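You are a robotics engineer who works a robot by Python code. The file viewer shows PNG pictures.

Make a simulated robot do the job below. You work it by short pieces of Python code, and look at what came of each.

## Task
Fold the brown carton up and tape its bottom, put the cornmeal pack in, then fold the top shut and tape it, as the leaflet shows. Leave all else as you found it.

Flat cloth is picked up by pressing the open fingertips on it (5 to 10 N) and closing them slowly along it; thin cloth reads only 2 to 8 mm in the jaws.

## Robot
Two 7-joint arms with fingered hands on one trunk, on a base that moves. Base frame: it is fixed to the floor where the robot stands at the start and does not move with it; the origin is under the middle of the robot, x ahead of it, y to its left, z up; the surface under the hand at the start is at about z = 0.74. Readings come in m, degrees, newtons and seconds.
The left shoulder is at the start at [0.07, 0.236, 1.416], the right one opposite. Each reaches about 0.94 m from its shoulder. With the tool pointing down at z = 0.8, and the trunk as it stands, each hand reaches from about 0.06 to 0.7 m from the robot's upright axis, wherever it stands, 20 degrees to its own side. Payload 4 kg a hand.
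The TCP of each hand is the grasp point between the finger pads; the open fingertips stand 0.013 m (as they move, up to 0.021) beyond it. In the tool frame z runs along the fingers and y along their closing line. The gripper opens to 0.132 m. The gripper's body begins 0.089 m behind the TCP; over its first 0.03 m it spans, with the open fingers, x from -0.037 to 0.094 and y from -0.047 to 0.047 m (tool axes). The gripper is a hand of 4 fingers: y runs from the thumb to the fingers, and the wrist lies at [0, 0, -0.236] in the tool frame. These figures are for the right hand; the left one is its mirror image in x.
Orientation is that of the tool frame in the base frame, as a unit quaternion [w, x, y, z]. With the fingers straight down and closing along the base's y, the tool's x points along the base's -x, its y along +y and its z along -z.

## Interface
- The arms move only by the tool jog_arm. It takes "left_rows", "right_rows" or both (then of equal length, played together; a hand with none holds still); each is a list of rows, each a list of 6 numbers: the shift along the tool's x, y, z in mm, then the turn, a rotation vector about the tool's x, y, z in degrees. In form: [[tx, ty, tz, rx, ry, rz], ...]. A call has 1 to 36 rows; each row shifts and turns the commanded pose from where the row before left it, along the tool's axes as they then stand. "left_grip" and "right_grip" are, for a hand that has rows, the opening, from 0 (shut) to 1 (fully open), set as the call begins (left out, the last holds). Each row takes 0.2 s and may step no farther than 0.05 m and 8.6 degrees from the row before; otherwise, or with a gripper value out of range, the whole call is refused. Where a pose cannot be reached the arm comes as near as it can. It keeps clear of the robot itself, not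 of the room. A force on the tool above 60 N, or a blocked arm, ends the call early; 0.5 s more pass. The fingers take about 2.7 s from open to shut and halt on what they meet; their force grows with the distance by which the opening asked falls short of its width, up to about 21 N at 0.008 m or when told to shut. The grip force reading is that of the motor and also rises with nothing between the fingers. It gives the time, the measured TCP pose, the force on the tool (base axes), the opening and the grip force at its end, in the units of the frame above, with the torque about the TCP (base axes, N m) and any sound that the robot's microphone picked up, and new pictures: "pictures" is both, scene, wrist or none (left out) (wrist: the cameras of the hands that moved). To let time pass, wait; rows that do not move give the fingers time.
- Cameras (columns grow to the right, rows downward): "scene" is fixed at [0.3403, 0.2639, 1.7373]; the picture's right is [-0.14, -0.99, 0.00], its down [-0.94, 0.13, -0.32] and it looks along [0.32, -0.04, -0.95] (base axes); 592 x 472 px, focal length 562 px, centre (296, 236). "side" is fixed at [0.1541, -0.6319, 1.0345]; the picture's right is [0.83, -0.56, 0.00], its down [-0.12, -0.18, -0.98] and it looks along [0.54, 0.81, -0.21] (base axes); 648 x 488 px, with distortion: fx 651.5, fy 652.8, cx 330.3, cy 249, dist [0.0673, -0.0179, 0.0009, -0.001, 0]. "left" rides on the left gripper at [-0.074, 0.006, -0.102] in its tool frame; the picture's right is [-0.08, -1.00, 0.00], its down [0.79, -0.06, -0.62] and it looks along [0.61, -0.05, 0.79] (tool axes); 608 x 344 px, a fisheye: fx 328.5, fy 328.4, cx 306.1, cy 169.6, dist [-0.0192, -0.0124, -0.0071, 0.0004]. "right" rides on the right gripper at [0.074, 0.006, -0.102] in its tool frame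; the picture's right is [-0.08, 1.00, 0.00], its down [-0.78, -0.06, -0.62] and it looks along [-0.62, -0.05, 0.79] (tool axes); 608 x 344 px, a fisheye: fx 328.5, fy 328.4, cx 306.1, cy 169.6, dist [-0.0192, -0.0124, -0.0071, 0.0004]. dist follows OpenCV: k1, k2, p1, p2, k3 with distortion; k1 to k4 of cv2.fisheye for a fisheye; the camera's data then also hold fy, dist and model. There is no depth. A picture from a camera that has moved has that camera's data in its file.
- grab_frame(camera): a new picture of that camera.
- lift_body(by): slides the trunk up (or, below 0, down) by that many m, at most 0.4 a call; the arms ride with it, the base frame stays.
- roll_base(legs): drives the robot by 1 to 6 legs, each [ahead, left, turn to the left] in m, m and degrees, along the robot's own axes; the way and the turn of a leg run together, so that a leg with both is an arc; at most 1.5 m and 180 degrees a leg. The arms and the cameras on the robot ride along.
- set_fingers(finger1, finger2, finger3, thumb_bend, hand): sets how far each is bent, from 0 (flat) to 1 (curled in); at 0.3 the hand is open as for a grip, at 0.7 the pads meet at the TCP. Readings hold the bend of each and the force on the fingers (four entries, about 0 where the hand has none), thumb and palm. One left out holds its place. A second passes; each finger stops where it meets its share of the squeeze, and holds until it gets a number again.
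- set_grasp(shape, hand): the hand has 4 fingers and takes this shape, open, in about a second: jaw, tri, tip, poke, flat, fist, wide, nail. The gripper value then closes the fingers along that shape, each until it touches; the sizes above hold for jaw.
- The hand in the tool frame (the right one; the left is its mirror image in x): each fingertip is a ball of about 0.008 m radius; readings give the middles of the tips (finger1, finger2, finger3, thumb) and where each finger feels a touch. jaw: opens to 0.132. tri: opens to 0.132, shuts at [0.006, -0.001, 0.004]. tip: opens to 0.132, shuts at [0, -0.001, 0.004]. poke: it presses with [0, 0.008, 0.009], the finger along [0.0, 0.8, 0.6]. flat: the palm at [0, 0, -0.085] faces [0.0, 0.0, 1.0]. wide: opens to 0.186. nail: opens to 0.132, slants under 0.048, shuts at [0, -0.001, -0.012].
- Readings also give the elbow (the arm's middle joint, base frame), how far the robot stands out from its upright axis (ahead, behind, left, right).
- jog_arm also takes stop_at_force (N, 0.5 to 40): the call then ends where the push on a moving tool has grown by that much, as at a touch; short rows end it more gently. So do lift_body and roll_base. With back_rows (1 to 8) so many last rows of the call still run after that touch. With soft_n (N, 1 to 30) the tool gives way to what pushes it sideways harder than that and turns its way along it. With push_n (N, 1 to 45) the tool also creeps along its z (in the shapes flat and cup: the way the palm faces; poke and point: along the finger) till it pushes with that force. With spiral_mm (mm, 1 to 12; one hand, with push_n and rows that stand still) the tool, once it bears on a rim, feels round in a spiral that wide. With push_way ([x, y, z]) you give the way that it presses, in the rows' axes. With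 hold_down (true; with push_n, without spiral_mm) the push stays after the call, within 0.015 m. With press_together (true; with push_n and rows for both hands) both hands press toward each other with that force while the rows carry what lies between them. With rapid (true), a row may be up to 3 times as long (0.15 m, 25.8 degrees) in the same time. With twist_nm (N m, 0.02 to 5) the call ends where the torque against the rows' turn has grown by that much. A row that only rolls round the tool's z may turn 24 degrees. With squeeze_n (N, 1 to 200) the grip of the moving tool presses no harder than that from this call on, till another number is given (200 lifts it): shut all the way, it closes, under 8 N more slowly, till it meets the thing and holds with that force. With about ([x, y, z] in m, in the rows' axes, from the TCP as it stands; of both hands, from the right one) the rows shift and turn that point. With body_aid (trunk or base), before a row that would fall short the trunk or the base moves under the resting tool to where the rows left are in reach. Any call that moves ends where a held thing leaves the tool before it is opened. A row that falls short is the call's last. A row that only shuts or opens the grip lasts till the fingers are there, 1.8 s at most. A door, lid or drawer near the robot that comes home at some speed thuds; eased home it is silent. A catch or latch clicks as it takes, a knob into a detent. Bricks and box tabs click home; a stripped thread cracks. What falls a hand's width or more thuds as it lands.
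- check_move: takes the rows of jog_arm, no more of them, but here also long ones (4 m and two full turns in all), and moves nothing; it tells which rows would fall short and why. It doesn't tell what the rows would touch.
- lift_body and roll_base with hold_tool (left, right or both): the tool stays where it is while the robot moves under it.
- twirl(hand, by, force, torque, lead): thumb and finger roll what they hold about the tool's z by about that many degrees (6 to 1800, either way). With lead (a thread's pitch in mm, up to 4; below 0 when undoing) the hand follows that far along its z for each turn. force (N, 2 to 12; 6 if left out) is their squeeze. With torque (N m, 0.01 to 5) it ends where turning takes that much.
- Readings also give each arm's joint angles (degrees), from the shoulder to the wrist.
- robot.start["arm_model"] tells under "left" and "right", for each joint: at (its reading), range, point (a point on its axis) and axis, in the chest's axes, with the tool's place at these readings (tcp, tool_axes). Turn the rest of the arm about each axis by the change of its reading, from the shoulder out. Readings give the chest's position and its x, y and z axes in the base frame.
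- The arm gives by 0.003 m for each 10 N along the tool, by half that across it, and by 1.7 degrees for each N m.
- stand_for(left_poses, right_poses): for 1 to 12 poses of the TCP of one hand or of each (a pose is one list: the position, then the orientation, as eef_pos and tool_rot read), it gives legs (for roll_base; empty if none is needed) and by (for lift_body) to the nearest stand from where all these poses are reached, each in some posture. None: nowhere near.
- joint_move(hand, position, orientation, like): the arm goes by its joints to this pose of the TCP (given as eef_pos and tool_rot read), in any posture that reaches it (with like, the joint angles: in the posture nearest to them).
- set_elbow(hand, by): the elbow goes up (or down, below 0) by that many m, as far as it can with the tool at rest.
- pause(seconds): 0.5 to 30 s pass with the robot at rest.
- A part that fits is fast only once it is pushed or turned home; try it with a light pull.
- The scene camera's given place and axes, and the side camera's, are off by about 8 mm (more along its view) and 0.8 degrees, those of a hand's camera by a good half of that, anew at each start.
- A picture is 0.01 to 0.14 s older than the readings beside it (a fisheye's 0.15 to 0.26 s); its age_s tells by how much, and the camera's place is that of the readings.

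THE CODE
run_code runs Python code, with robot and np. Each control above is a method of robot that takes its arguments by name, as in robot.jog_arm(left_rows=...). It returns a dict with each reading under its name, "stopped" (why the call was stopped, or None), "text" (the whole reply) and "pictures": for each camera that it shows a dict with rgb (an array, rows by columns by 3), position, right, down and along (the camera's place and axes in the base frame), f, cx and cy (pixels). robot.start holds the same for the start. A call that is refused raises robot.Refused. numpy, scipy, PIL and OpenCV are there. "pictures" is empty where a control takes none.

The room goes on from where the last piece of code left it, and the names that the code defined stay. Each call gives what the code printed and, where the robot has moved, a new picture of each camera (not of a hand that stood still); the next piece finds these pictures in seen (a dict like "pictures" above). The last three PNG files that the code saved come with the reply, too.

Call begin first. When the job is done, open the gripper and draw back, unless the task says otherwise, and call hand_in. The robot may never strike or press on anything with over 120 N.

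Request:
begin()

```text
The code runs in /workdir/runs/start0.
time: 0.0
left_eef_pos: [0.5327, 0.3847, 0.9113]
left_tool_rot: [-0.001, -0.001, 1.0, 0.0]
left_ft_force: [0.2, 0.5, 0.6]
left_torque: [0.0, -0.02, 0.0]
left_grip_width: 0.1318
left_grip_force: 0.2
left_shape: jaw
left_bend: [0.3, 0.3, 0.3, 0.3]
left_finger forces: [0.0, 0.0, 0.1, 0.1, 0.1, 0.0]
left_fingertips: [[-0.0228, 0.0742, 0.0055], [-0.0006, 0.0734, 0.0052], [0.0226, 0.0741, 0.0049], [0.0001, -0.0761, 0.004]]
left_joint angles: [15.4, 7.3, 11.8, 87.5, 15.4, -104.5, 61.7]
left_elbow: [0.1912, 0.2849, 1.0916]
right_eef_pos: [0.5562, -0.0848, 0.9898]
right_tool_rot: [-0.001, 0.0, 1.0, 0.0]
right_ft_force: [0.4, 1.0, 0.4]
right_torque: [0.05, -0.01, 0.01]
right_grip_width: 0.132
right_grip_force: 0.3
right_shape: jaw
right_bend: [0.3, 0.3, 0.3, 0.3]
right_finger forces: [0.0, 0.0, 0.0, 0.1, 0.1, 0.1]
right_fingertips: [[0.0225, 0.0739, 0.004], [-0.0002, 0.074, 0.0049], [-0.0231, 0.0737, 0.0049], [-0.0007, -0.0755, 0.0039]]
right_joint angles: [22.5, -6.4, -16.6, 91.0, 1.4, -114.2, -73.5]
right_elbow: [0.2319, -0.1876, 1.11]
trunk travel left (down, up): [-0.895, 0.045]
robot x, y, heading: [0.0006, 0.0002, -0.3]
stands out: [0.634, 0.288, 0.468, 0.298]
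chest position: [0.0047, 0.0005, 1.4155]
chest axes: [[1.0, 0.0, -0.0032], [0.0, 1.0, -0.0009], [0.0032, 0.0009, 1.0]]
at 0 s; pictures: scene, right, left, side
```

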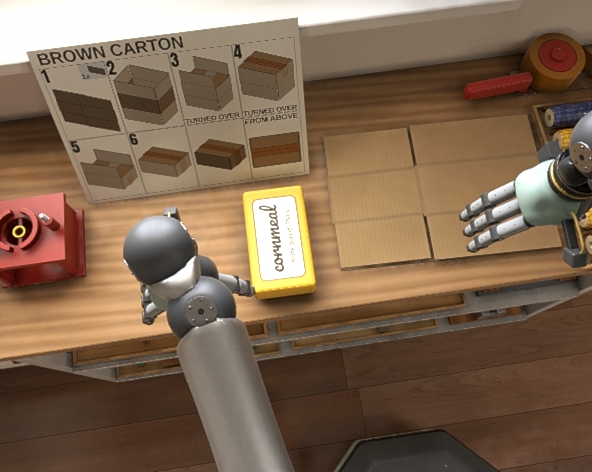

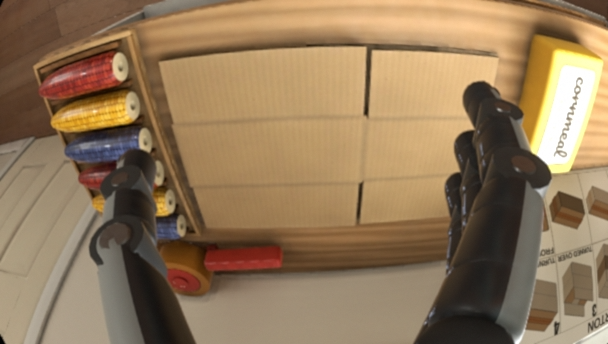

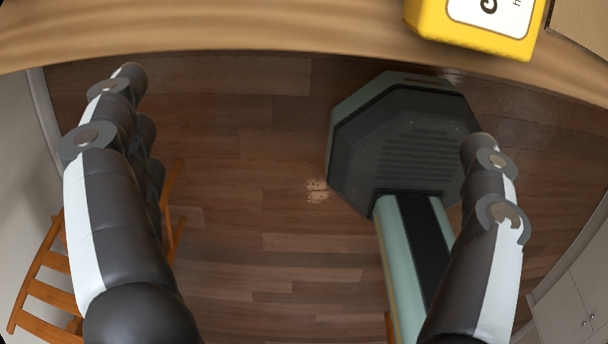

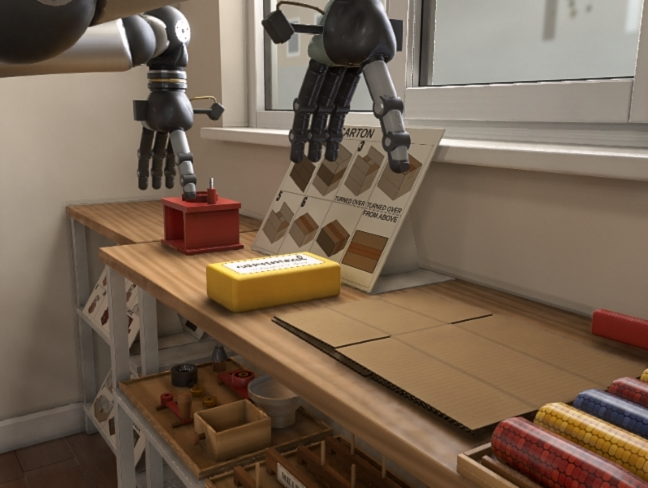

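```python
from PIL import Image
import cv2, json
print(robot.start.keys())
P=robot.start['pictures']
for k,v in P.items():
    print(k,{a:(b if a!='rgb' else b.shape) for a,b in v.items()})
def sv(rgb,name,box=None,s=2):
    im=Image.fromarray(rgb)
    if box: im=im.crop(box)
    im=im.resize((int(im.width*s),int(im.height*s)),Image.LANCZOS)
    im.save(name)
sv(P['scene']['rgb'],'a.png',(20,10,320,210),4.5)
sv(P['scene']['rgb'],'b.png',(300,10,592,300),4)
sv(P['side']['rgb'],'c.png',None,2)
print(robot.start['arm_model'])
```

```text
dict_keys(['stopped', 'text', 'time', 'left_eef_pos', 'left_tool_rot', 'left_ft_force', 'left_torque', 'left_grip_width', 'left_grip_force', 'left_shape', 'left_bend', 'left_finger forces', 'left_fingertips', 'left_joint angles', 'left_elbow', 'right_eef_pos', 'right_tool_rot', 'right_ft_force', 'right_torque', 'right_grip_width', 'right_grip_force', 'right_shape', 'right_bend', 'right_finger forces', 'right_fingertips', 'right_joint angles', 'right_elbow', 'trunk travel left (down, up)', 'robot x, y, heading', 'stands out', 'chest position', 'chest axes', 'pictures', 'arm_model'])
scene {'position': array([0.3403, 0.2639, 1.7373]), 'right': array([-0.1351, -0.9908,  0.    ]), 'down': array([-0.9378,  0.1278, -0.3227]), 'along': array([ 0.3197, -0.0436, -0.9465]), 'f': 561.8, 'cx': 296.0, 'cy': 236.0, 'age_s': 0.032, 'rgb': (472, 592, 3)}
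right {'position': array([ 0.4817, -0.0772,  1.0919]), 'right': array([ 0.0773,  0.997 , -0.0012]), 'down': array([ 0.7848, -0.0602,  0.6168]), 'along': array([ 0.6149, -0.0486, -0.7871]), 'f': 328.5, 'cx': 306.1, 'cy': 169.6, 'fy': 328.4, 'dist': array([-0.0192, -0.0124, -0.0071,  0.0004]), 'model': 'fisheye', 'age_s': 0.217, 'rgb': (344, 608, 3)}
left {'position': array([0.6074, 0.392 , 1.0133]), 'right': array([ 0.078, -0.997, -0.   ]), 'down': array([-0.7842, -0.0614,  0.6175]), 'along': array([-0.6156, -0.0481, -0.7866]), 'f': 328.5, 'cx': 306.1, 'cy': 169.6, 'fy': 328.4, 'dist': array([-0.0192, -0.0124, -0.0071,  0.0004]), 'model': 'fisheye', 'age_s': 0.253, 'rgb': (344, 608, 3)}
side {'position': array([ 0.1541, -0.6319,  1.0345]), 'right': array([ 0.8307, -0.5567,  0.    ]), 'down': array([-0.1195, -0.1783, -0.9767]), 'along': array([ 0.5437,  0.8114, -0.2146]), 'f': 651.5, 'cx': 330.3, 'cy': 249.0, 'fy': 652.8, 'dist': array([ 0.0673, -0.0179,  0.0009, -0.001 ,  0.    ]), 'model': 'radial', 'age_s': 0.023, 'rgb': (488, 648, 3)}
{'left': {'at': [15.41, 7.33, 11.8, 87.48, 15.42, -104.47, 61.71], 'range': [[-66.0, 170.0], [-23.0, 147.0], [-147.0, 147.0], [2.0, 144.0], [-84.0, 84.0], [-115.0, 115.0], [-172.0, 172.0]], 'point': [[0.0655, 0.161, 0.0006], [0.0655, 0.2342, 0.0007], [0.0932, 0.2476, -0.0988], [0.1874, 0.2852, -0.3221], [0.4597, 0.3472, -0.2834], [0.5265, 0.3832, -0.2634], [0.5268, 0.3833, -0.3184]], 'axis': [[0.0, -1.0, -0.0009], [0.9632, -0.0002, 0.2688], [-0.2666, -0.1284, 0.9552], [0.2306, -0.9708, -0.0661], [-0.2253, -0.1194, 0.967], [0.474, -0.8805, 0.0017], [-0.0054, -0.0009, 1.0]], 'slides': [False, False, False, False, False, False, False], 'tcp': [0.5278, 0.3835, -0.4998], 'tool_axes': [[-1.0, -0.0001, -0.0054], [-0.0001, 1.0, 0.0009], [0.0054,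 0.0009, -1.0]]}, 'right': {'at': [22.46, -6.39, -16.57, 91.01, 1.36, -114.19, -73.53], 'range': [[-66.0, 170.0], [-23.0, 147.0], [-147.0, 147.0], [2.0, 144.0], [-84.0, 84.0], [-115.0, 115.0], [-172.0, 172.0]], 'point': [[0.0655, -0.1635, 0.0003], [0.0655, -0.2368, 0.0003], [0.1053, -0.2251, -0.0953], [0.2257, -0.1889, -0.3058], [0.4807, -0.1065, -0.2181], [0.5492, -0.0863, -0.1856], [0.5495, -0.0862, -0.2406]], 'axis': [[0.0, -1.0, -0.0009], [-0.9229, 0.0003, -0.385], [0.3826, 0.1121, -0.9171], [0.3042, -0.9525, 0.0105], [0.398, 0.1171, -0.9099], [0.2835, -0.959, 0.0006], [0.0054, 0.001, -1.0]], 'slides': [False, False, False, False, False, False, False], 'tcp': [0.5505, -0.0861, -0.4219], 'tool_axes': [[-1.0, 0.0, -0.0054], [0.0, 1.0, 0.001], [0.0054, 0.001, -1.0]]}}
at 0 s; pictures: a.png, b.png, c.png
```

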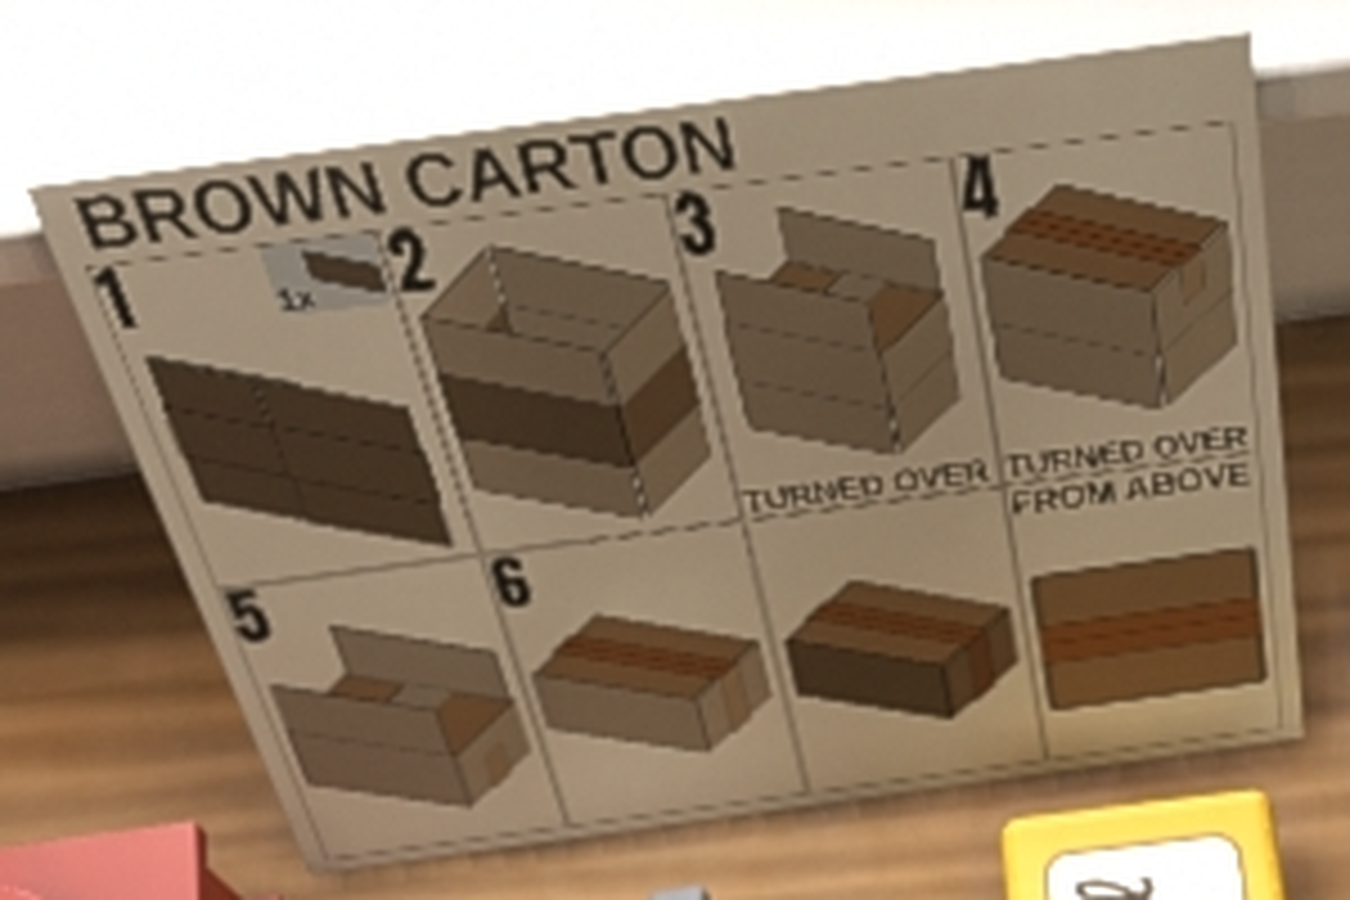

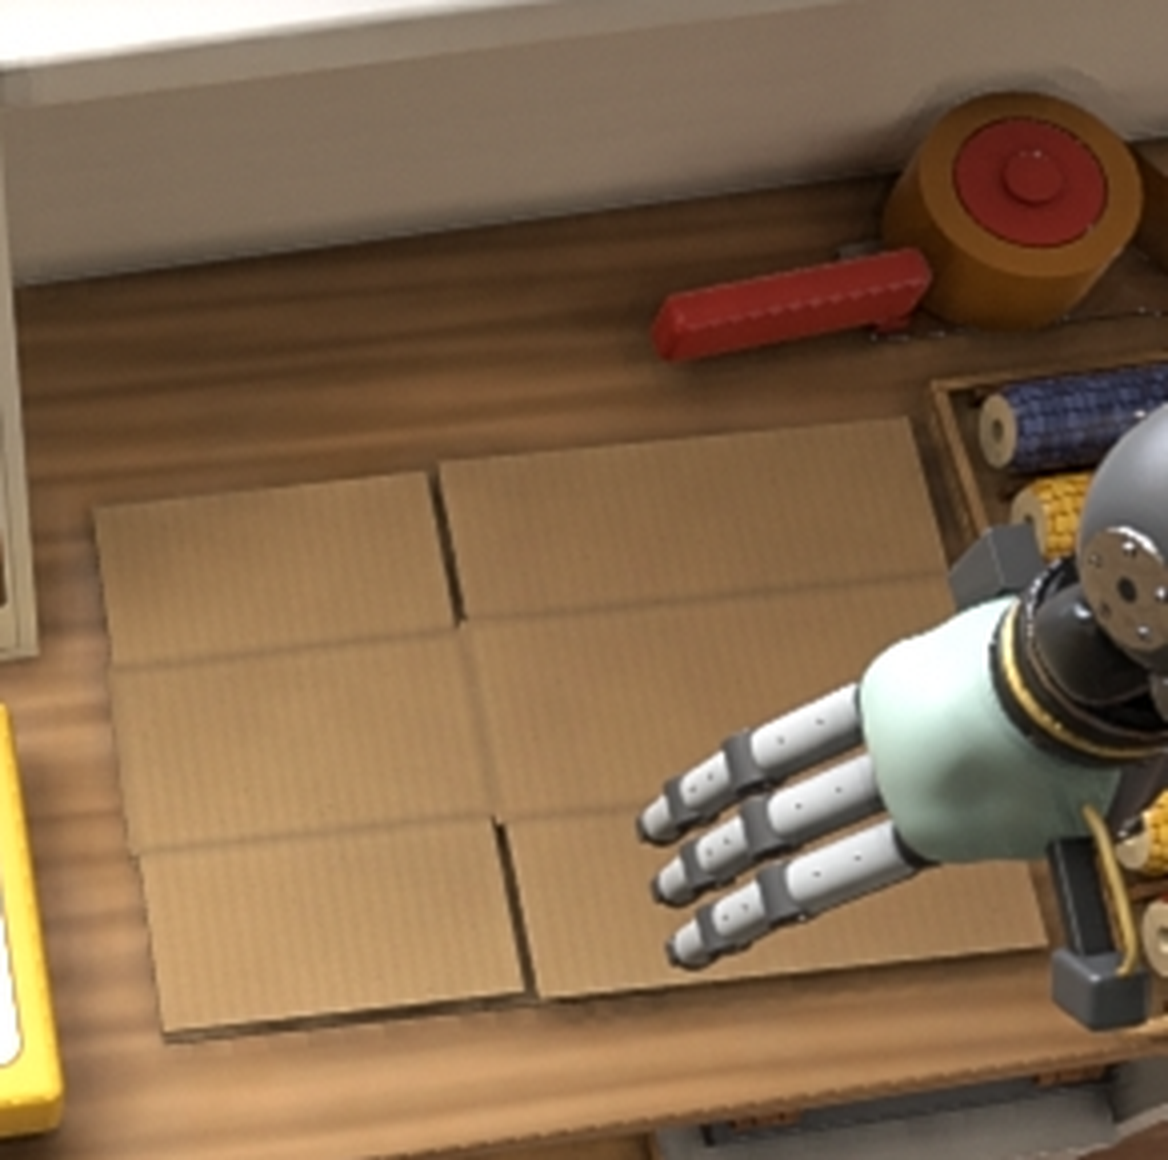

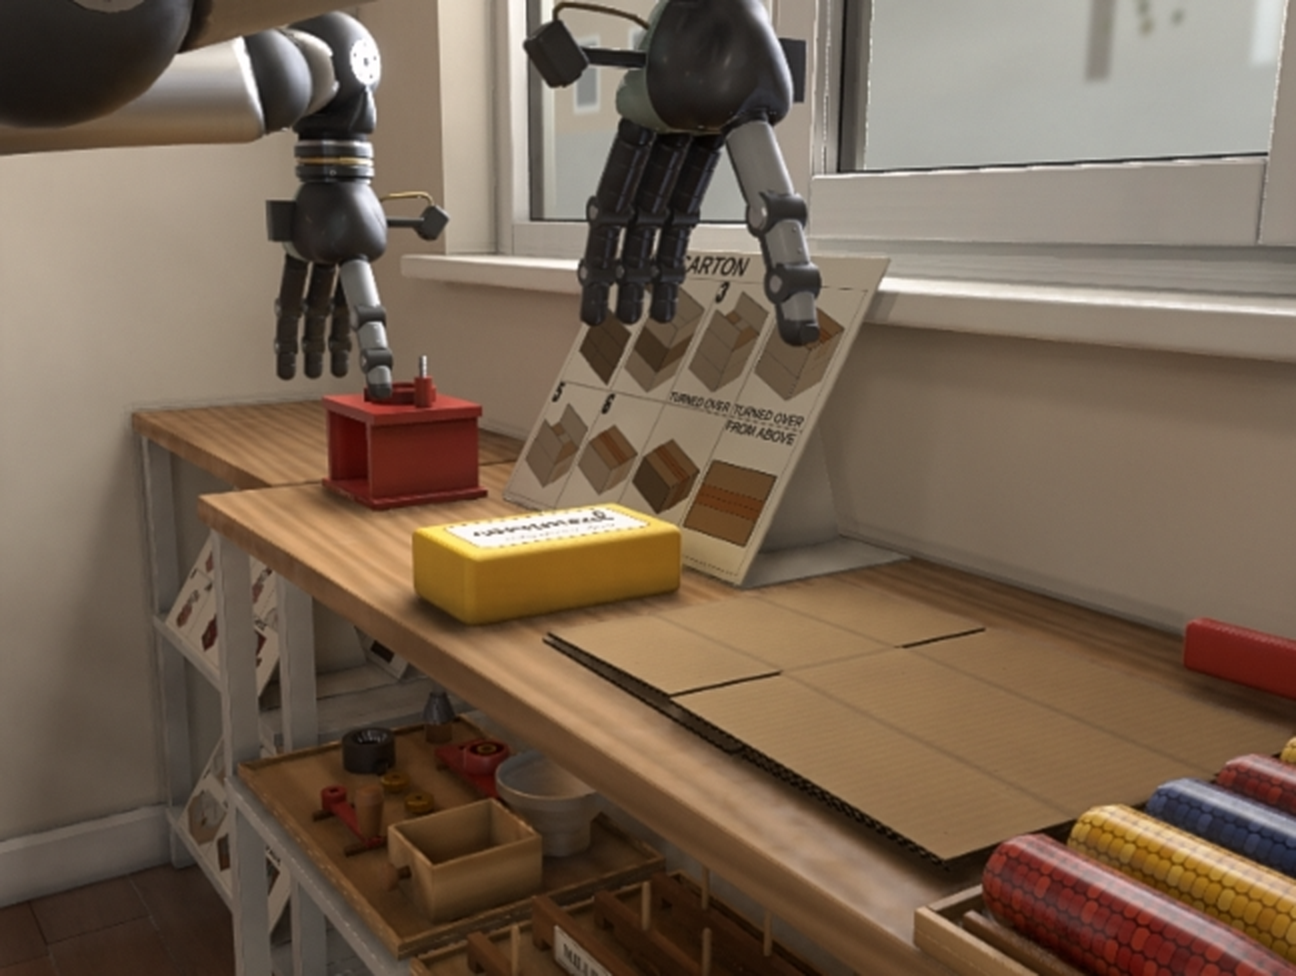

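```python
import time
from scipy.spatial.transform import Rotation as Rot
np.set_printoptions(precision=4,suppress=True,linewidth=160)
def ray(c,u,v):
    fx=c['f']; fy=c.get('fy',fx)
    K=np.array([[fx,0,c['cx']],[0,fy,c['cy']],[0,0,1.]])
    m=c.get('model')
    p=np.array([[[u,v]]],float)
    if m=='fisheye':
        xd=(u-c['cx'])/fx; yd=(v-c['cy'])/fy
        td=np.hypot(xd,yd); k=c['dist']; t=td
        for _ in range(30):
            f=t*(1+k[0]*t**2+k[1]*t**4+k[2]*t**6+k[3]*t**8)-td
            df=1+3*k[0]*t**2+5*k[1]*t**4+7*k[2]*t**6+9*k[3]*t**8
            t-=f/df
        s=np.sin(t)/max(td,1e-9)
        d=np.array([xd*s,yd*s,np.cos(t)])
    elif m=='radial':
        x,y=cv2.undistortPoints(p,K,np.array(c['dist']))[0,0]; d=np.array([x,y,1])
    else:
        d=np.array([(u-c['cx'])/fx,(v-c['cy'])/fy,1])
    w=d[0]*np.array(c['right'])+d[1]*np.array(c['down'])+d[2]*np.array(c['along'])
    return np.array(c['position']),w/np.linalg.norm(w)
def bp(c,u,v,z):
    o,d=ray(c,u,v); return o+d*(z-o[2])/d[2]
def proj(c,X):
    X=np.atleast_2d(np.array(X,float))-np.array(c['position'])
    d=np.stack([X@np.array(c['right']),X@np.array(c['down']),X@np.array(c['along'])],1)
    fx=c['f']; fy=c.get('fy',fx); m=c.get('model')
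    if m=='fisheye':
        r=np.hypot(d[:,0],d[:,1]); t=np.arctan2(r,d[:,2]); k=c['dist']
        td=t*(1+k[0]*t**2+k[1]*t**4+k[2]*t**6+k[3]*t**8)
        x=d[:,0]/np.maximum(r,1e-9)*td; y=d[:,1]/np.maximum(r,1e-9)*td
    else:
        x=d[:,0]/d[:,2]; y=d[:,1]/d[:,2]
        if m=='radial':
            k1,k2,p1,p2,k3=c['dist']; r2=x*x+y*y; f=1+k1*r2+k2*r2**2+k3*r2**3
            x,y=x*f+2*p1*x*y+p2*(r2+2*x*x), y*f+p1*(r2+2*y*y)+2*p2*x*y
    return np.stack([x*fx+c['cx'],y*fy+c['cy']],1)
def tri(obs):
    A=np.zeros((3,3)); b=np.zeros(3); rs=[]
    for c,u,v in obs:
        o,d=ray(c,u,v); M=np.eye(3)-np.outer(d,d); A+=M; b+=M@o; rs.append((o,M))
    X=np.linalg.solve(A,b)
    return X,[round(float(np.linalg.norm(M@(X-o))),4) for o,M in rs]
S=P['scene']; D=P['side']; Rr=P['right']
def sb(u,v): return (300+u/4,10+v/4)
pts={'farL':(96,508),'nearL':(165,1035),'nearR':(1045,945),'farR':(908,418),'slit_far_out':(435,468),'slit_far_in':(463,622),'slit_near_in':(499,820),'slit_near_out':(531,992),'creaseLfar':(110,667),'creaseLnear':(135,855)}
for k,(u,v) in pts.items():
    print(k,bp(S,*sb(u,v),0.748))
print(tri([(S,*sb(165,1035)),(D,548/2,633/2),(Rr,497,57)]))
print(tri([(S,*sb(1045,945)),(D,947/2,862/2),(Rr,159,62)]))
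print(tri([(S,*sb(499,820)),(D,779/2,673/2),(Rr,366,116)]))
print(tri([(S,*sb(463,622)),(D,902/2,647/2),(Rr,360,183)]))
print('pack',[bp(S,u,v,0.79) for u,v in [(243,192),(301,185),(315,286),(254,293)]])
print('gun',bp(S,*sb(665,320),0.78),bp(S,*sb(920,270),0.78),bp(S,*sb(1030,180),0.80))
print('table edge',bp(S,0,360,0.74),bp(S,300,312,.74),bp(S,590,272,.74),'back',bp(S,*sb(20,287),.74),bp(S,*sb(880,175),.74))
sv(Rr['rgb'],'a.png',None,2.5)
```

```text
farL [0.8721 0.1355 0.748 ]
nearL [0.6008 0.1451 0.748 ]
nearR [ 0.5884 -0.2649  0.748 ]
farR [ 0.8672 -0.2762  0.748 ]
slit_far_out [ 0.8714 -0.0352  0.748 ]
slit_far_in [ 0.7865 -0.0318  0.748 ]
slit_near_in [ 0.6831 -0.0277  0.748 ]
slit_near_out [ 0.5983 -0.0247  0.748 ]
creaseLfar [0.7859 0.1418 0.748 ]
creaseLnear [0.6889 0.1449 0.748 ]
(array([0.5938, 0.1488, 0.7431]), [0.0089, 0.0118, 0.003])
(array([ 0.5773, -0.255 ,  0.7505]), [0.012, 0.0127, 0.0007])
(array([ 0.671 , -0.02  ,  0.7505]), [0.0121, 0.0139, 0.0018])
(array([ 0.7746, -0.0244,  0.7503]), [0.0112, 0.014, 0.0029])
pack [array([0.7577, 0.3049, 0.79  ]), array([0.7572, 0.1978, 0.79  ]), array([0.5653, 0.2   , 0.79  ]), array([0.5673, 0.3059, 0.79  ])]
gun [ 0.9201 -0.1545  0.78  ] [ 0.9312 -0.2871  0.78  ] [ 0.9621 -0.3435  0.8   ]
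table edge [0.5205 0.7604 0.74  ] [0.5336 0.2303 0.74  ] [ 0.5351 -0.3073  0.74  ] back [1.0088 0.154  0.74  ] [ 1.0157 -0.3049  0.74  ]
at 0 s; pictures: a.png
```

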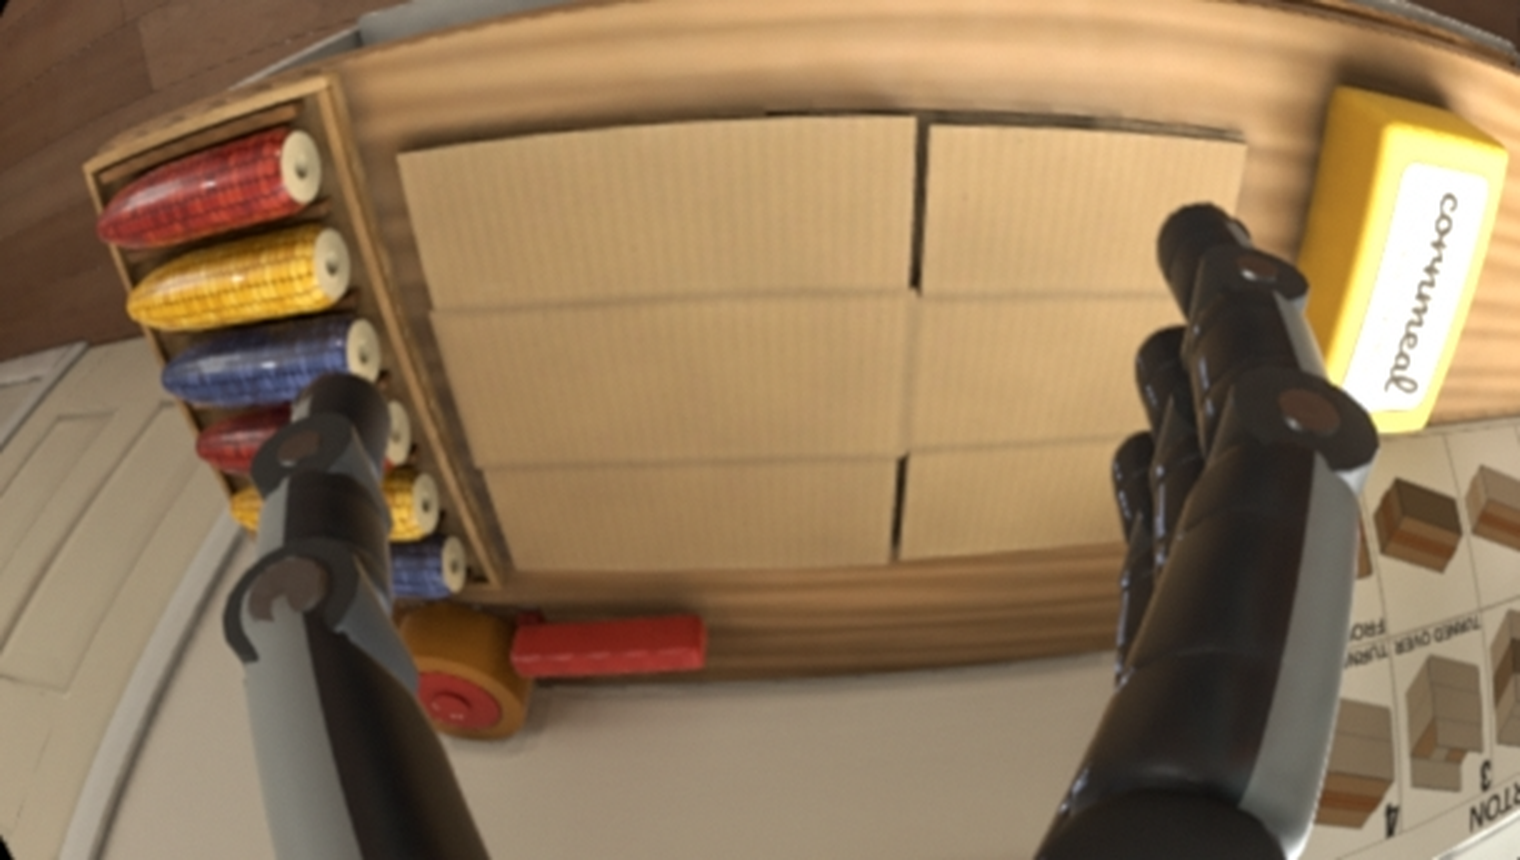

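```python
ST={'r':robot.start}
def q2R(q): return Rot.from_quat([q[1],q[2],q[3],q[0]]).as_matrix()
def R2q(R):
    q=Rot.from_matrix(R).as_quat(); return [float(q[3]),float(q[0]),float(q[1]),float(q[2])]
def pose(h):
    r=ST['r']; return np.array(r[h+'_eef_pos'],float),q2R(r[h+'_tool_rot'])
def mkR(z,y):
    z=np.array(z,float); z/=np.linalg.norm(z); y=np.array(y,float); y=y-z*(y@z); y/=np.linalg.norm(y)
    return np.stack([np.cross(y,z),y,z],1)
def RX(a): return Rot.from_euler('x',a,degrees=True).as_matrix()
def RY(a): return Rot.from_euler('y',a,degrees=True).as_matrix()
def RZ(a): return Rot.from_euler('z',a,degrees=True).as_matrix()
def interp(p0,R0,p1,R1,n):
    rv=Rot.from_matrix(R0.T@R1).as_rotvec()
    return [(p0+(p1-p0)*(i/n),R0@Rot.from_rotvec(rv*i/n).as_matrix()) for i in range(1,n+1)]
def nsteps(p0,R0,p1,R1,st,sa):
    return max(1,int(np.ceil(np.linalg.norm(p1-p0)/st-1e-6)),int(np.ceil(np.degrees(Rot.from_matrix(R0.T@R1).magnitude())/sa-1e-6)))
def torows(p0,R0,path):
    rows=[]
    for p,R in path:
        t=R0.T@(p-p0)*1000; w=np.degrees(Rot.from_matrix(R0.T@R).as_rotvec())
        rows.append([float(x) for x in list(t)+list(w)]); p0,R0=p,R
    return rows
def rep(r,hs=('left','right')):
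    ST['r']=r
    if r['stopped']: print('STOPPED:',r['stopped'])
    for h in hs:
        p,R=pose(h)
        print(h[0].upper(),'p',p,'z',R[:,2].round(2),'y',R[:,1].round(2),'F',r[h+'_ft_force'],'T',r[h+'_torque'],'w',r[h+'_grip_width'],'ff',r[h+'_finger forces'],'j',np.round(r[h+'_joint angles']).astype(int).tolist())
    known=('time','left_','right_','trunk','robot x','stands out','chest')
    for l in r['text'].split('\n'):
        if not l.startswith(known) and not l.startswith('at ') and l.strip(): print('  >',l)
    return r
def go(L=None,R=None,st=0.03,sa=6,hold=0,quiet=False,**kw):
    # L,R: (p,Rm) or list of such waypoints ; None entries keep
    W={}
    for h,w in (('left',L),('right',R)):
        if w is None: continue
        if isinstance(w,tuple): w=[w]
        W[h]=w
    nw=len(next(iter(W.values())))
    cur={h:pose(h) for h in W}; start=dict(cur); paths={h:[] for h in W}
    for i in range(nw):
        tg={}
        for h in W:
            p,Rm=W[h][i]
            tg[h]=(cur[h][0] if p is None else np.array(p,float),cur[h][1] if Rm is None else Rm)
        n=max(nsteps(*cur[h],*tg[h],st,sa) for h in W)
        for h in W:
            paths[h]+=interp(*cur[h],*tg[h],n); cur[h]=tg[h]
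    rows={h:torows(*start[h],paths[h])+[[0]*6]*hold for h in W}
    N=len(next(iter(rows.values())))
    for i in range(0,N,36):
        a={h+'_rows':rows[h][i:i+36] for h in W}
        r=robot.jog_arm(**a,**kw); ST['r']=r
        if r['stopped']: break
    if quiet:
        if r['stopped']: print('STOPPED:',r['stopped'])
        return r
    return rep(r,list(W))
def chk(L=None,R=None):
    a={}
    for h,w in (('left',L),('right',R)):
        if w is None: continue
        if isinstance(w,tuple): w=[w]
        p0,R0=pose(h); a[h+'_rows']=torows(p0,R0,[(np.array(p,float),Rm) for p,Rm in w])
    r=robot.check_move(**a); print(r['text'])
def grab(c):
    r=robot.grab_frame(camera=c); return r['pictures'][c]
Rdown=mkR([0,0,-1],[0,1,0])
r=go(L=([0.45,0.40,1.05],Rdown),R=([0.50,-0.2,1.05],Rdown))
print(r['text'])
```

```text
L p [0.518  0.3875 0.9349] z [-0. -0. -1.] y [-0.  1. -0.] F [0.4, 0.1, 0.2] T [-0.02, 0.02, 0.01] w 0.1318 ff [0.1, 0.1, 0.1, 0.0, 0.0, 0.0] j [14, 8, 12, 93, 16, -109, 62]
R p [ 0.5483 -0.0939  0.995 ] z [-0. -0. -1.] y [-0.  1. -0.] F [-0.2, 0.6, 0.1] T [-0.04, 0.0, 0.01] w 0.132 ff [0.0, 0.0, 0.1, 0.1, 0.0, 0.0] j [22, -5, -17, 94, 4, -116, -76]
  > right hand out of reach, approached as far as the arm can: row 1 (row 1: joint 6 at its end (1 is at the shoulder); short by 0.012 m and 0.0 degrees)
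  > left joints allow a turn about the tool's z of: [280.0, -140.0]
  > right joints allow a turn about the tool's z of: [250.0, -100.0]
time: 1.4
left_eef_pos: [0.518, 0.3875, 0.9349]
left_tool_rot: [-0.001, -0.001, 1.0, -0.001]
left_ft_force: [0.4, 0.1, 0.2]
left_torque: [-0.02, 0.02, 0.01]
left_grip_width: 0.1318
left_grip_force: 0.1
left_shape: jaw
left_bend: [0.3, 0.3, 0.3, 0.3]
left_finger forces: [0.1, 0.1, 0.1, 0.0, 0.0, 0.0]
left_fingertips: [[-0.0228, 0.0742, 0.0055], [-0.0006, 0.0734, 0.0052], [0.0226, 0.0741, 0.0049], [0.0001, -0.0761, 0.004]]
left_joint angles: [13.7, 8.2, 12.0, 93.2, 15.6, -109.0, 61.6]
left_elbow: [0.1805, 0.2913, 1.0906]
right_eef_pos: [0.5483, -0.0939, 0.995]
right_tool_rot: [-0.001, 0.0, 1.0, -0.001]
right_ft_force: [-0.2, 0.6, 0.1]
right_torque: [-0.04, 0.0, 0.01]
right_grip_width: 0.132
right_grip_force: 0.0
right_shape: jaw
right_bend: [0.3, 0.3, 0.3, 0.3]
right_finger forces: [0.0, 0.0, 0.1, 0.1, 0.0, 0.0]
right_fingertips: [[0.0225, 0.0739, 0.004], [-0.0002, 0.074, 0.0049], [-0.0231, 0.0737, 0.0049], [-0.0007, -0.0755, 0.0039]]
right_joint angles: [21.7, -4.9, -17.4, 93.6, 4.5, -115.7, -76.1]
right_elbow: [0.2253, -0.1965, 1.1047]
right hand out of reach, approached as far as the arm can: row 1 (row 1: joint 6 at its end (1 is at the shoulder); short by 0.012 m and 0.0 degrees)
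left joints allow a turn about the tool's z of: [280.0, -140.0]
right joints allow a turn about the tool's z of: [250.0, -100.0]
trunk travel left (down, up): [-0.895, 0.045]
robot x, y, heading: [0.0006, 0.0002, -0.3]
stands out: [0.619, 0.288, 0.471, 0.297]
chest position: [0.0049, 0.001, 1.4151]
chest axes: [[1.0, 0.0, -0.0031], [0.0, 1.0, -0.0007], [0.0031, 0.0007, 1.0]]
at 1 s; pictures: scene, right, left, side
```

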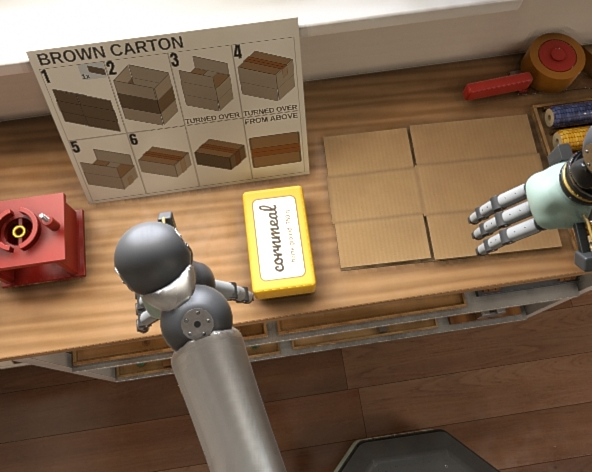

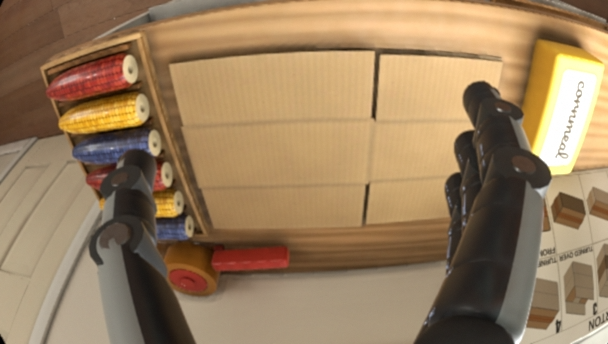

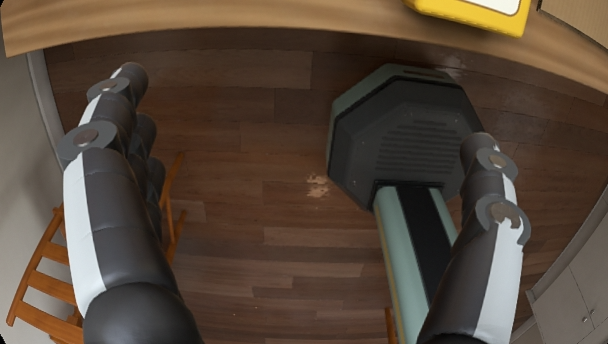

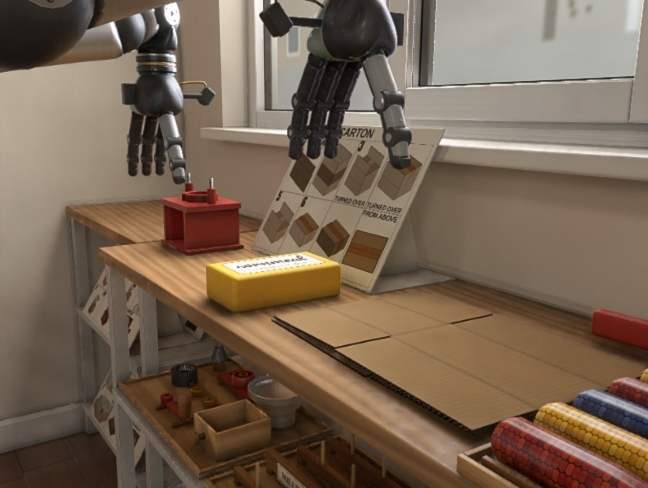

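```python
from scipy.optimize import least_squares
AM=robot.start['arm_model']
def fkc(h,q):
    m=AM[h]; R=np.eye(3); t=np.zeros(3); pts=[]
    for i in range(7):
        a=np.array(m['axis'][i]); a=a/np.linalg.norm(a); p=np.array(m['point'][i])
        pts.append(R@p+t)
        Ri=Rot.from_rotvec(a*np.radians(q[i]-m['at'][i])).as_matrix()
        t=R@(p-Ri@p)+t; R=R@Ri
    T=np.array(m['tool_axes']).T
    U,_,V=np.linalg.svd(T); T=U@V
    return R@np.array(m['tcp'])+t,R@T,pts
def chest(base=None):
    if base is None:
        r=ST['r']; return np.array(r['chest position']),np.array(r['chest axes']).T
    x,y,hd,z=base
    return np.array([x,y,z]),RZ(hd)
def fk(h,q,base=None):
    c,C=chest(base); p,R,pts=fkc(h,q); return c+C@p,C@R,[c+C@x for x in pts]
def ik(h,p,R,q0=None,base=None,marg=3,w0=0.0003):
    if q0 is None: q0=ST['r'][h+'_joint angles']
    q0=np.array(q0,float); rg=np.array(AM[h]['range']); lo=rg[:,0]+marg; hi=rg[:,1]-marg
    def f(q):
        pp,RR,_=fk(h,q,base)
        return np.r_[(pp-p)*10,Rot.from_matrix(RR.T@R).as_rotvec()*2,(q-q0)*w0]
    s=least_squares(f,np.clip(q0,lo+.1,hi-.1),bounds=(lo,hi),x_scale=30,max_nfev=60)
    e=f(s.x); return s.x,np.linalg.norm(e[:3])/10,np.degrees(np.linalg.norm(e[3:6])/2)
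for h in ('left','right'):
    print(fk(h,ST['r'][h+'_joint angles'])[:2],pose(h)[0])
    p,R,pts=fkc(h,[0,0,0,0,0,0,0]); print(h,p,R,np.array(pts))
t=time.time()
Rl=mkR([0.5,0,-0.87],[0,1,0])
print(ik('right',np.array([0.7,-0.25,0.95]),Rl),time.time()-t)
```

```text
(array([0.516 , 0.3866, 0.937 ]), array([[-1.    , -0.0007,  0.0006],
       [-0.0007,  1.    , -0.0011],
       [-0.0006, -0.0011, -1.    ]])) [0.518  0.3875 0.9349]
left [ 0.0686  0.235  -0.9418] [[-0.      1.      0.0032]
 [ 1.      0.      0.0008]
 [ 0.0008  0.0032 -1.    ]] [[ 0.0655  0.161   0.0006]
 [ 0.0655  0.2342  0.0007]
 [ 0.0658  0.2343 -0.1035]
 [ 0.0979  0.2345 -0.3466]
 [ 0.0675  0.2347 -0.6269]
 [ 0.0678  0.2348 -0.7054]
 [ 0.068   0.2349 -0.7604]]
(array([ 0.547 , -0.0947,  0.9969]), array([[-1.    ,  0.0002,  0.002 ],
       [ 0.0002,  1.    ,  0.    ],
       [-0.002 ,  0.    , -1.    ]])) [ 0.5483 -0.0939  0.995 ]
right [ 0.0684 -0.236  -0.9421] [[ 0.      1.      0.0032]
 [ 1.     -0.      0.0008]
 [ 0.0008  0.0032 -1.    ]] [[ 0.0655 -0.1635  0.0003]
 [ 0.0655 -0.2368  0.0003]
 [ 0.0658 -0.2367 -0.1039]
 [ 0.0979 -0.2364 -0.347 ]
 [ 0.0675 -0.2362 -0.6273]
 [ 0.0677 -0.2362 -0.7058]
 [ 0.0679 -0.2361 -0.7608]]
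(array([ 21.3873,   1.4711,   1.6796,  81.812 ,  -5.8898, -73.2783, -85.8149]), np.float64(9.520930109977953e-06), np.float64(0.004727707610641239)) 0.0810701847076416
at 1 s; pictures: none, as the robot has not moved
```

```python
# sill line along y: solve x,z from the two cameras
def line_xz(obs):
    A=[];b=[]
    for c,u,v in obs:
        o,d=ray(c,u,v); n=np.array([d[2],-d[0]]); n/=np.linalg.norm(n); A.append(n); b.append(n@o[[0,2]])
    return np.linalg.lstsq(np.array(A),np.array(b),rcond=None)[0]
print('sill top front',line_xz([(S,*sb(200,45)),(D,1100/2,297/2)]))
print('sill low front',line_xz([(S,*sb(200,87)),(D,1100/2,335/2)]))
print('leaflet top right',tri([(S,20+1248/4.5,10+35/4.5),(D,888/2,259/2)]))
print('leaflet bottom right',tri([(S,20+1303/4.5,10+738/4.5),(D,742/2,584/2)]))
r=rep(robot.roll_base(legs=[[0.15,-0.05,0]]))
print(r['robot x, y, heading'])
chk(R=([0.80,-0.27,0.93],Rdown))
```

```text
sill top front [0.9588 0.972 ]
sill low front [0.9595 0.9445]
leaflet top right (array([0.9422, 0.1847, 1.0005]), [0.0106, 0.0106])
leaflet bottom right (array([0.7895, 0.1798, 0.741 ]), [0.0103, 0.0103])
L p [0.6722 0.3371 0.9349] z [-0. -0. -1.] y [-0.  1. -0.] F [0.8, -0.6, 0.3] T [-0.01, 0.01, 0.01] w 0.1318 ff [0.0, 0.1, 0.1, 0.0, 0.0, 0.1] j [14, 8, 12, 93, 16, -109, 62]
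R p [ 0.702  -0.1452  0.9932] z [ 0.    0.01 -1.  ] y [-0.    1.    0.01] F [0.6, -0.2, -0.8] T [0.0, -0.03, 0.02] w 0.132 ff [0.1, 0.0, 0.0, 0.0, 0.0, 0.1] j [21, -5, -17, 94, 4, -116, -76]
[0.1545, -0.0523, -0.0]
every row is in reach
right fingertips at the last pose, as now bent (base frame): [[0.778, -0.196, 0.926], [0.801, -0.196, 0.926], [0.824, -0.196, 0.927], [0.801, -0.345, 0.928]]
at 4 s; pictures: scene, right, left, side
```

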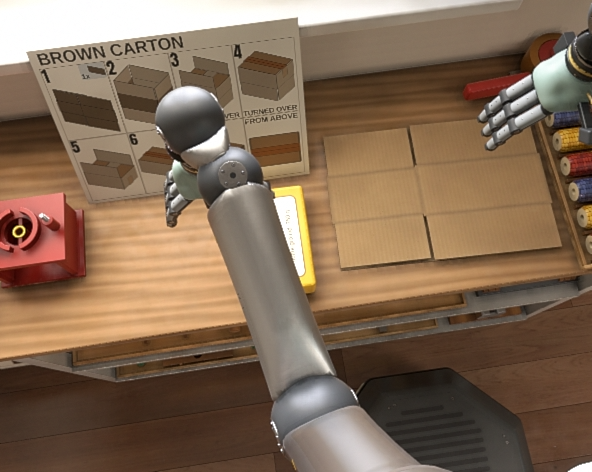

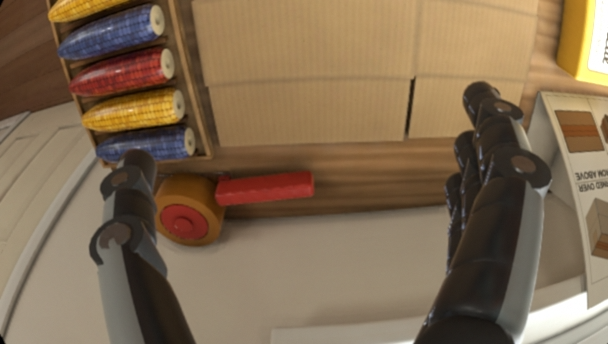

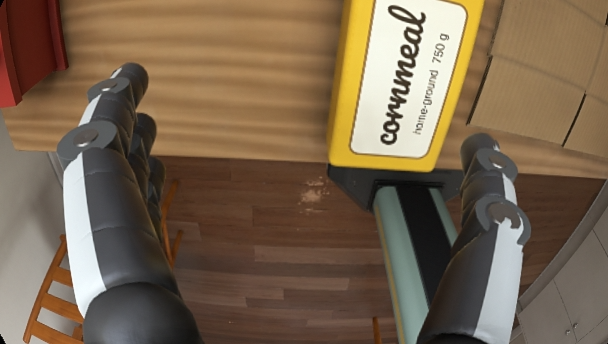

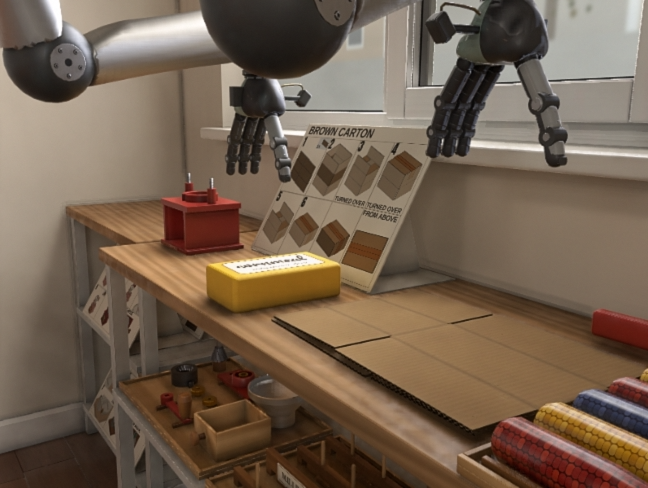

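```python
def svr(c,name,box=None,s=2.5):
    im=Image.fromarray(c['rgb'])
    if box: im=im.crop(box)
    im=im.resize((int(im.width*s),int(im.height*s)),Image.LANCZOS); im.save(name)
V={}
V['s0']=grab('scene')
go(R=([0.85,-0.30,0.87],Rdown),hold=1)
V['g1']=grab('right')
svr(V['g1'],'a.png',(130,40,500,300),4)
```

```text
R p [ 0.8489 -0.3009  0.8709] z [-0. -0. -1.] y [-0.  1. -0.] F [-0.3, -0.9, 0.7] T [0.01, 0.0, -0.01] w 0.132 ff [0.0, 0.0, 0.0, 0.0, 0.1, 0.0] j [47, 1, 1, 33, -2, -80, -89]
  > right joints allow a turn about the tool's z of: [300.0, -110.0]
at 6 s; pictures: scene, right, side, a.png
```

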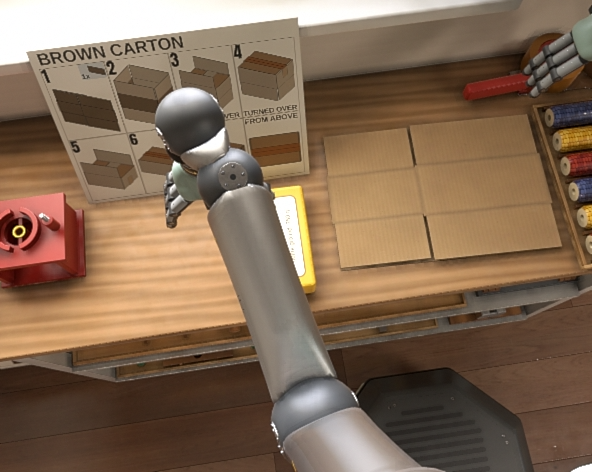

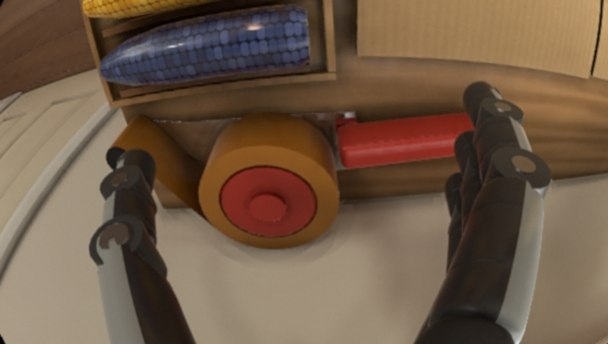

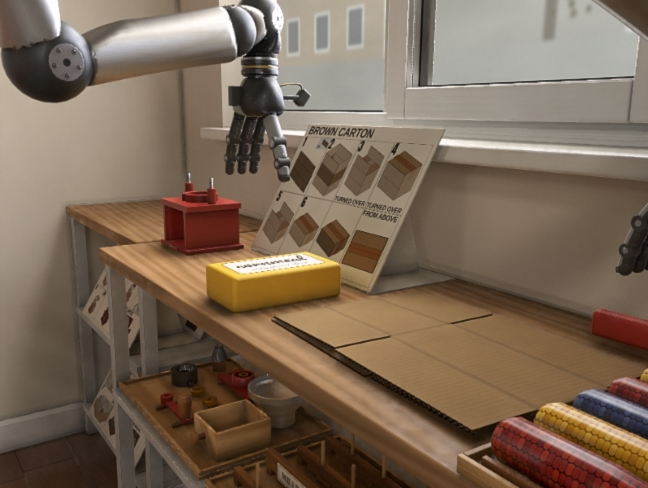

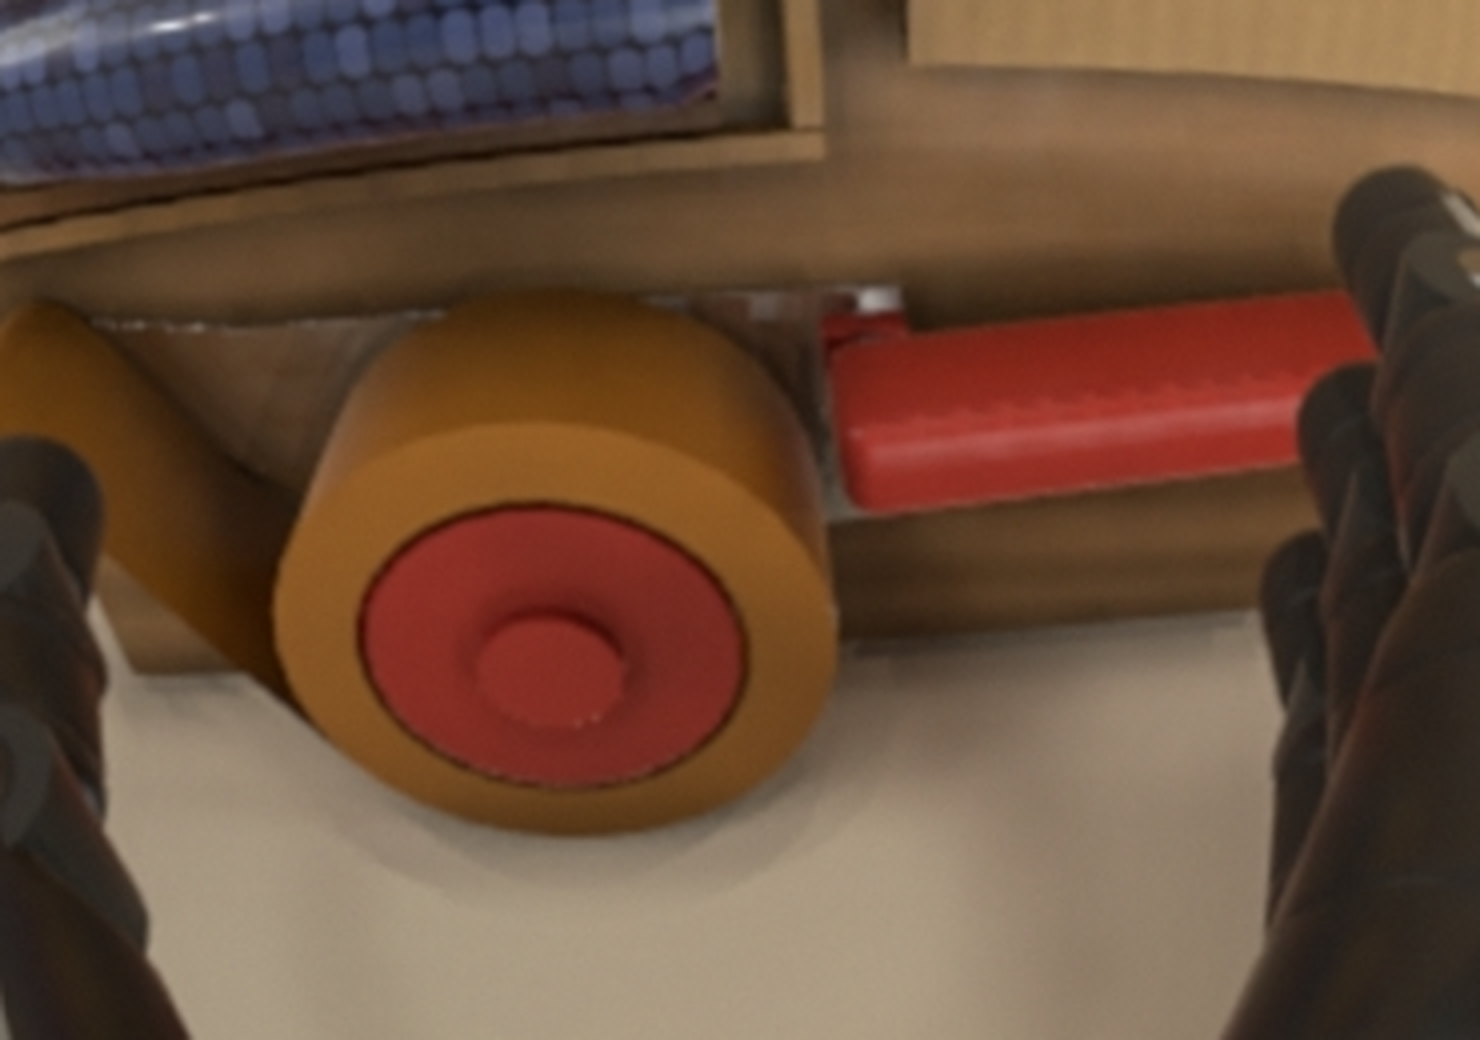

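```python
go(R=([0.85,-0.43,0.87],Rdown),hold=1)
V['g2']=grab('right')
svr(V['g2'],'a.png',(130,40,500,300),4)
```

```text
R p [ 0.8502 -0.4304  0.8726] z [ 0. -0. -1.] y [ 0.  1. -0.] F [1.1, 0.3, -0.6] T [-0.01, -0.01, 0.02] w 0.132 ff [0.0, 0.0, 0.1, 0.1, 0.0, 0.1] j [58, 11, 8, 12, 4, -70, -106]
  > right joints allow a turn about the tool's z of: [0.0, 0.0]
at 8 s; pictures: scene, right, side, a.png
```

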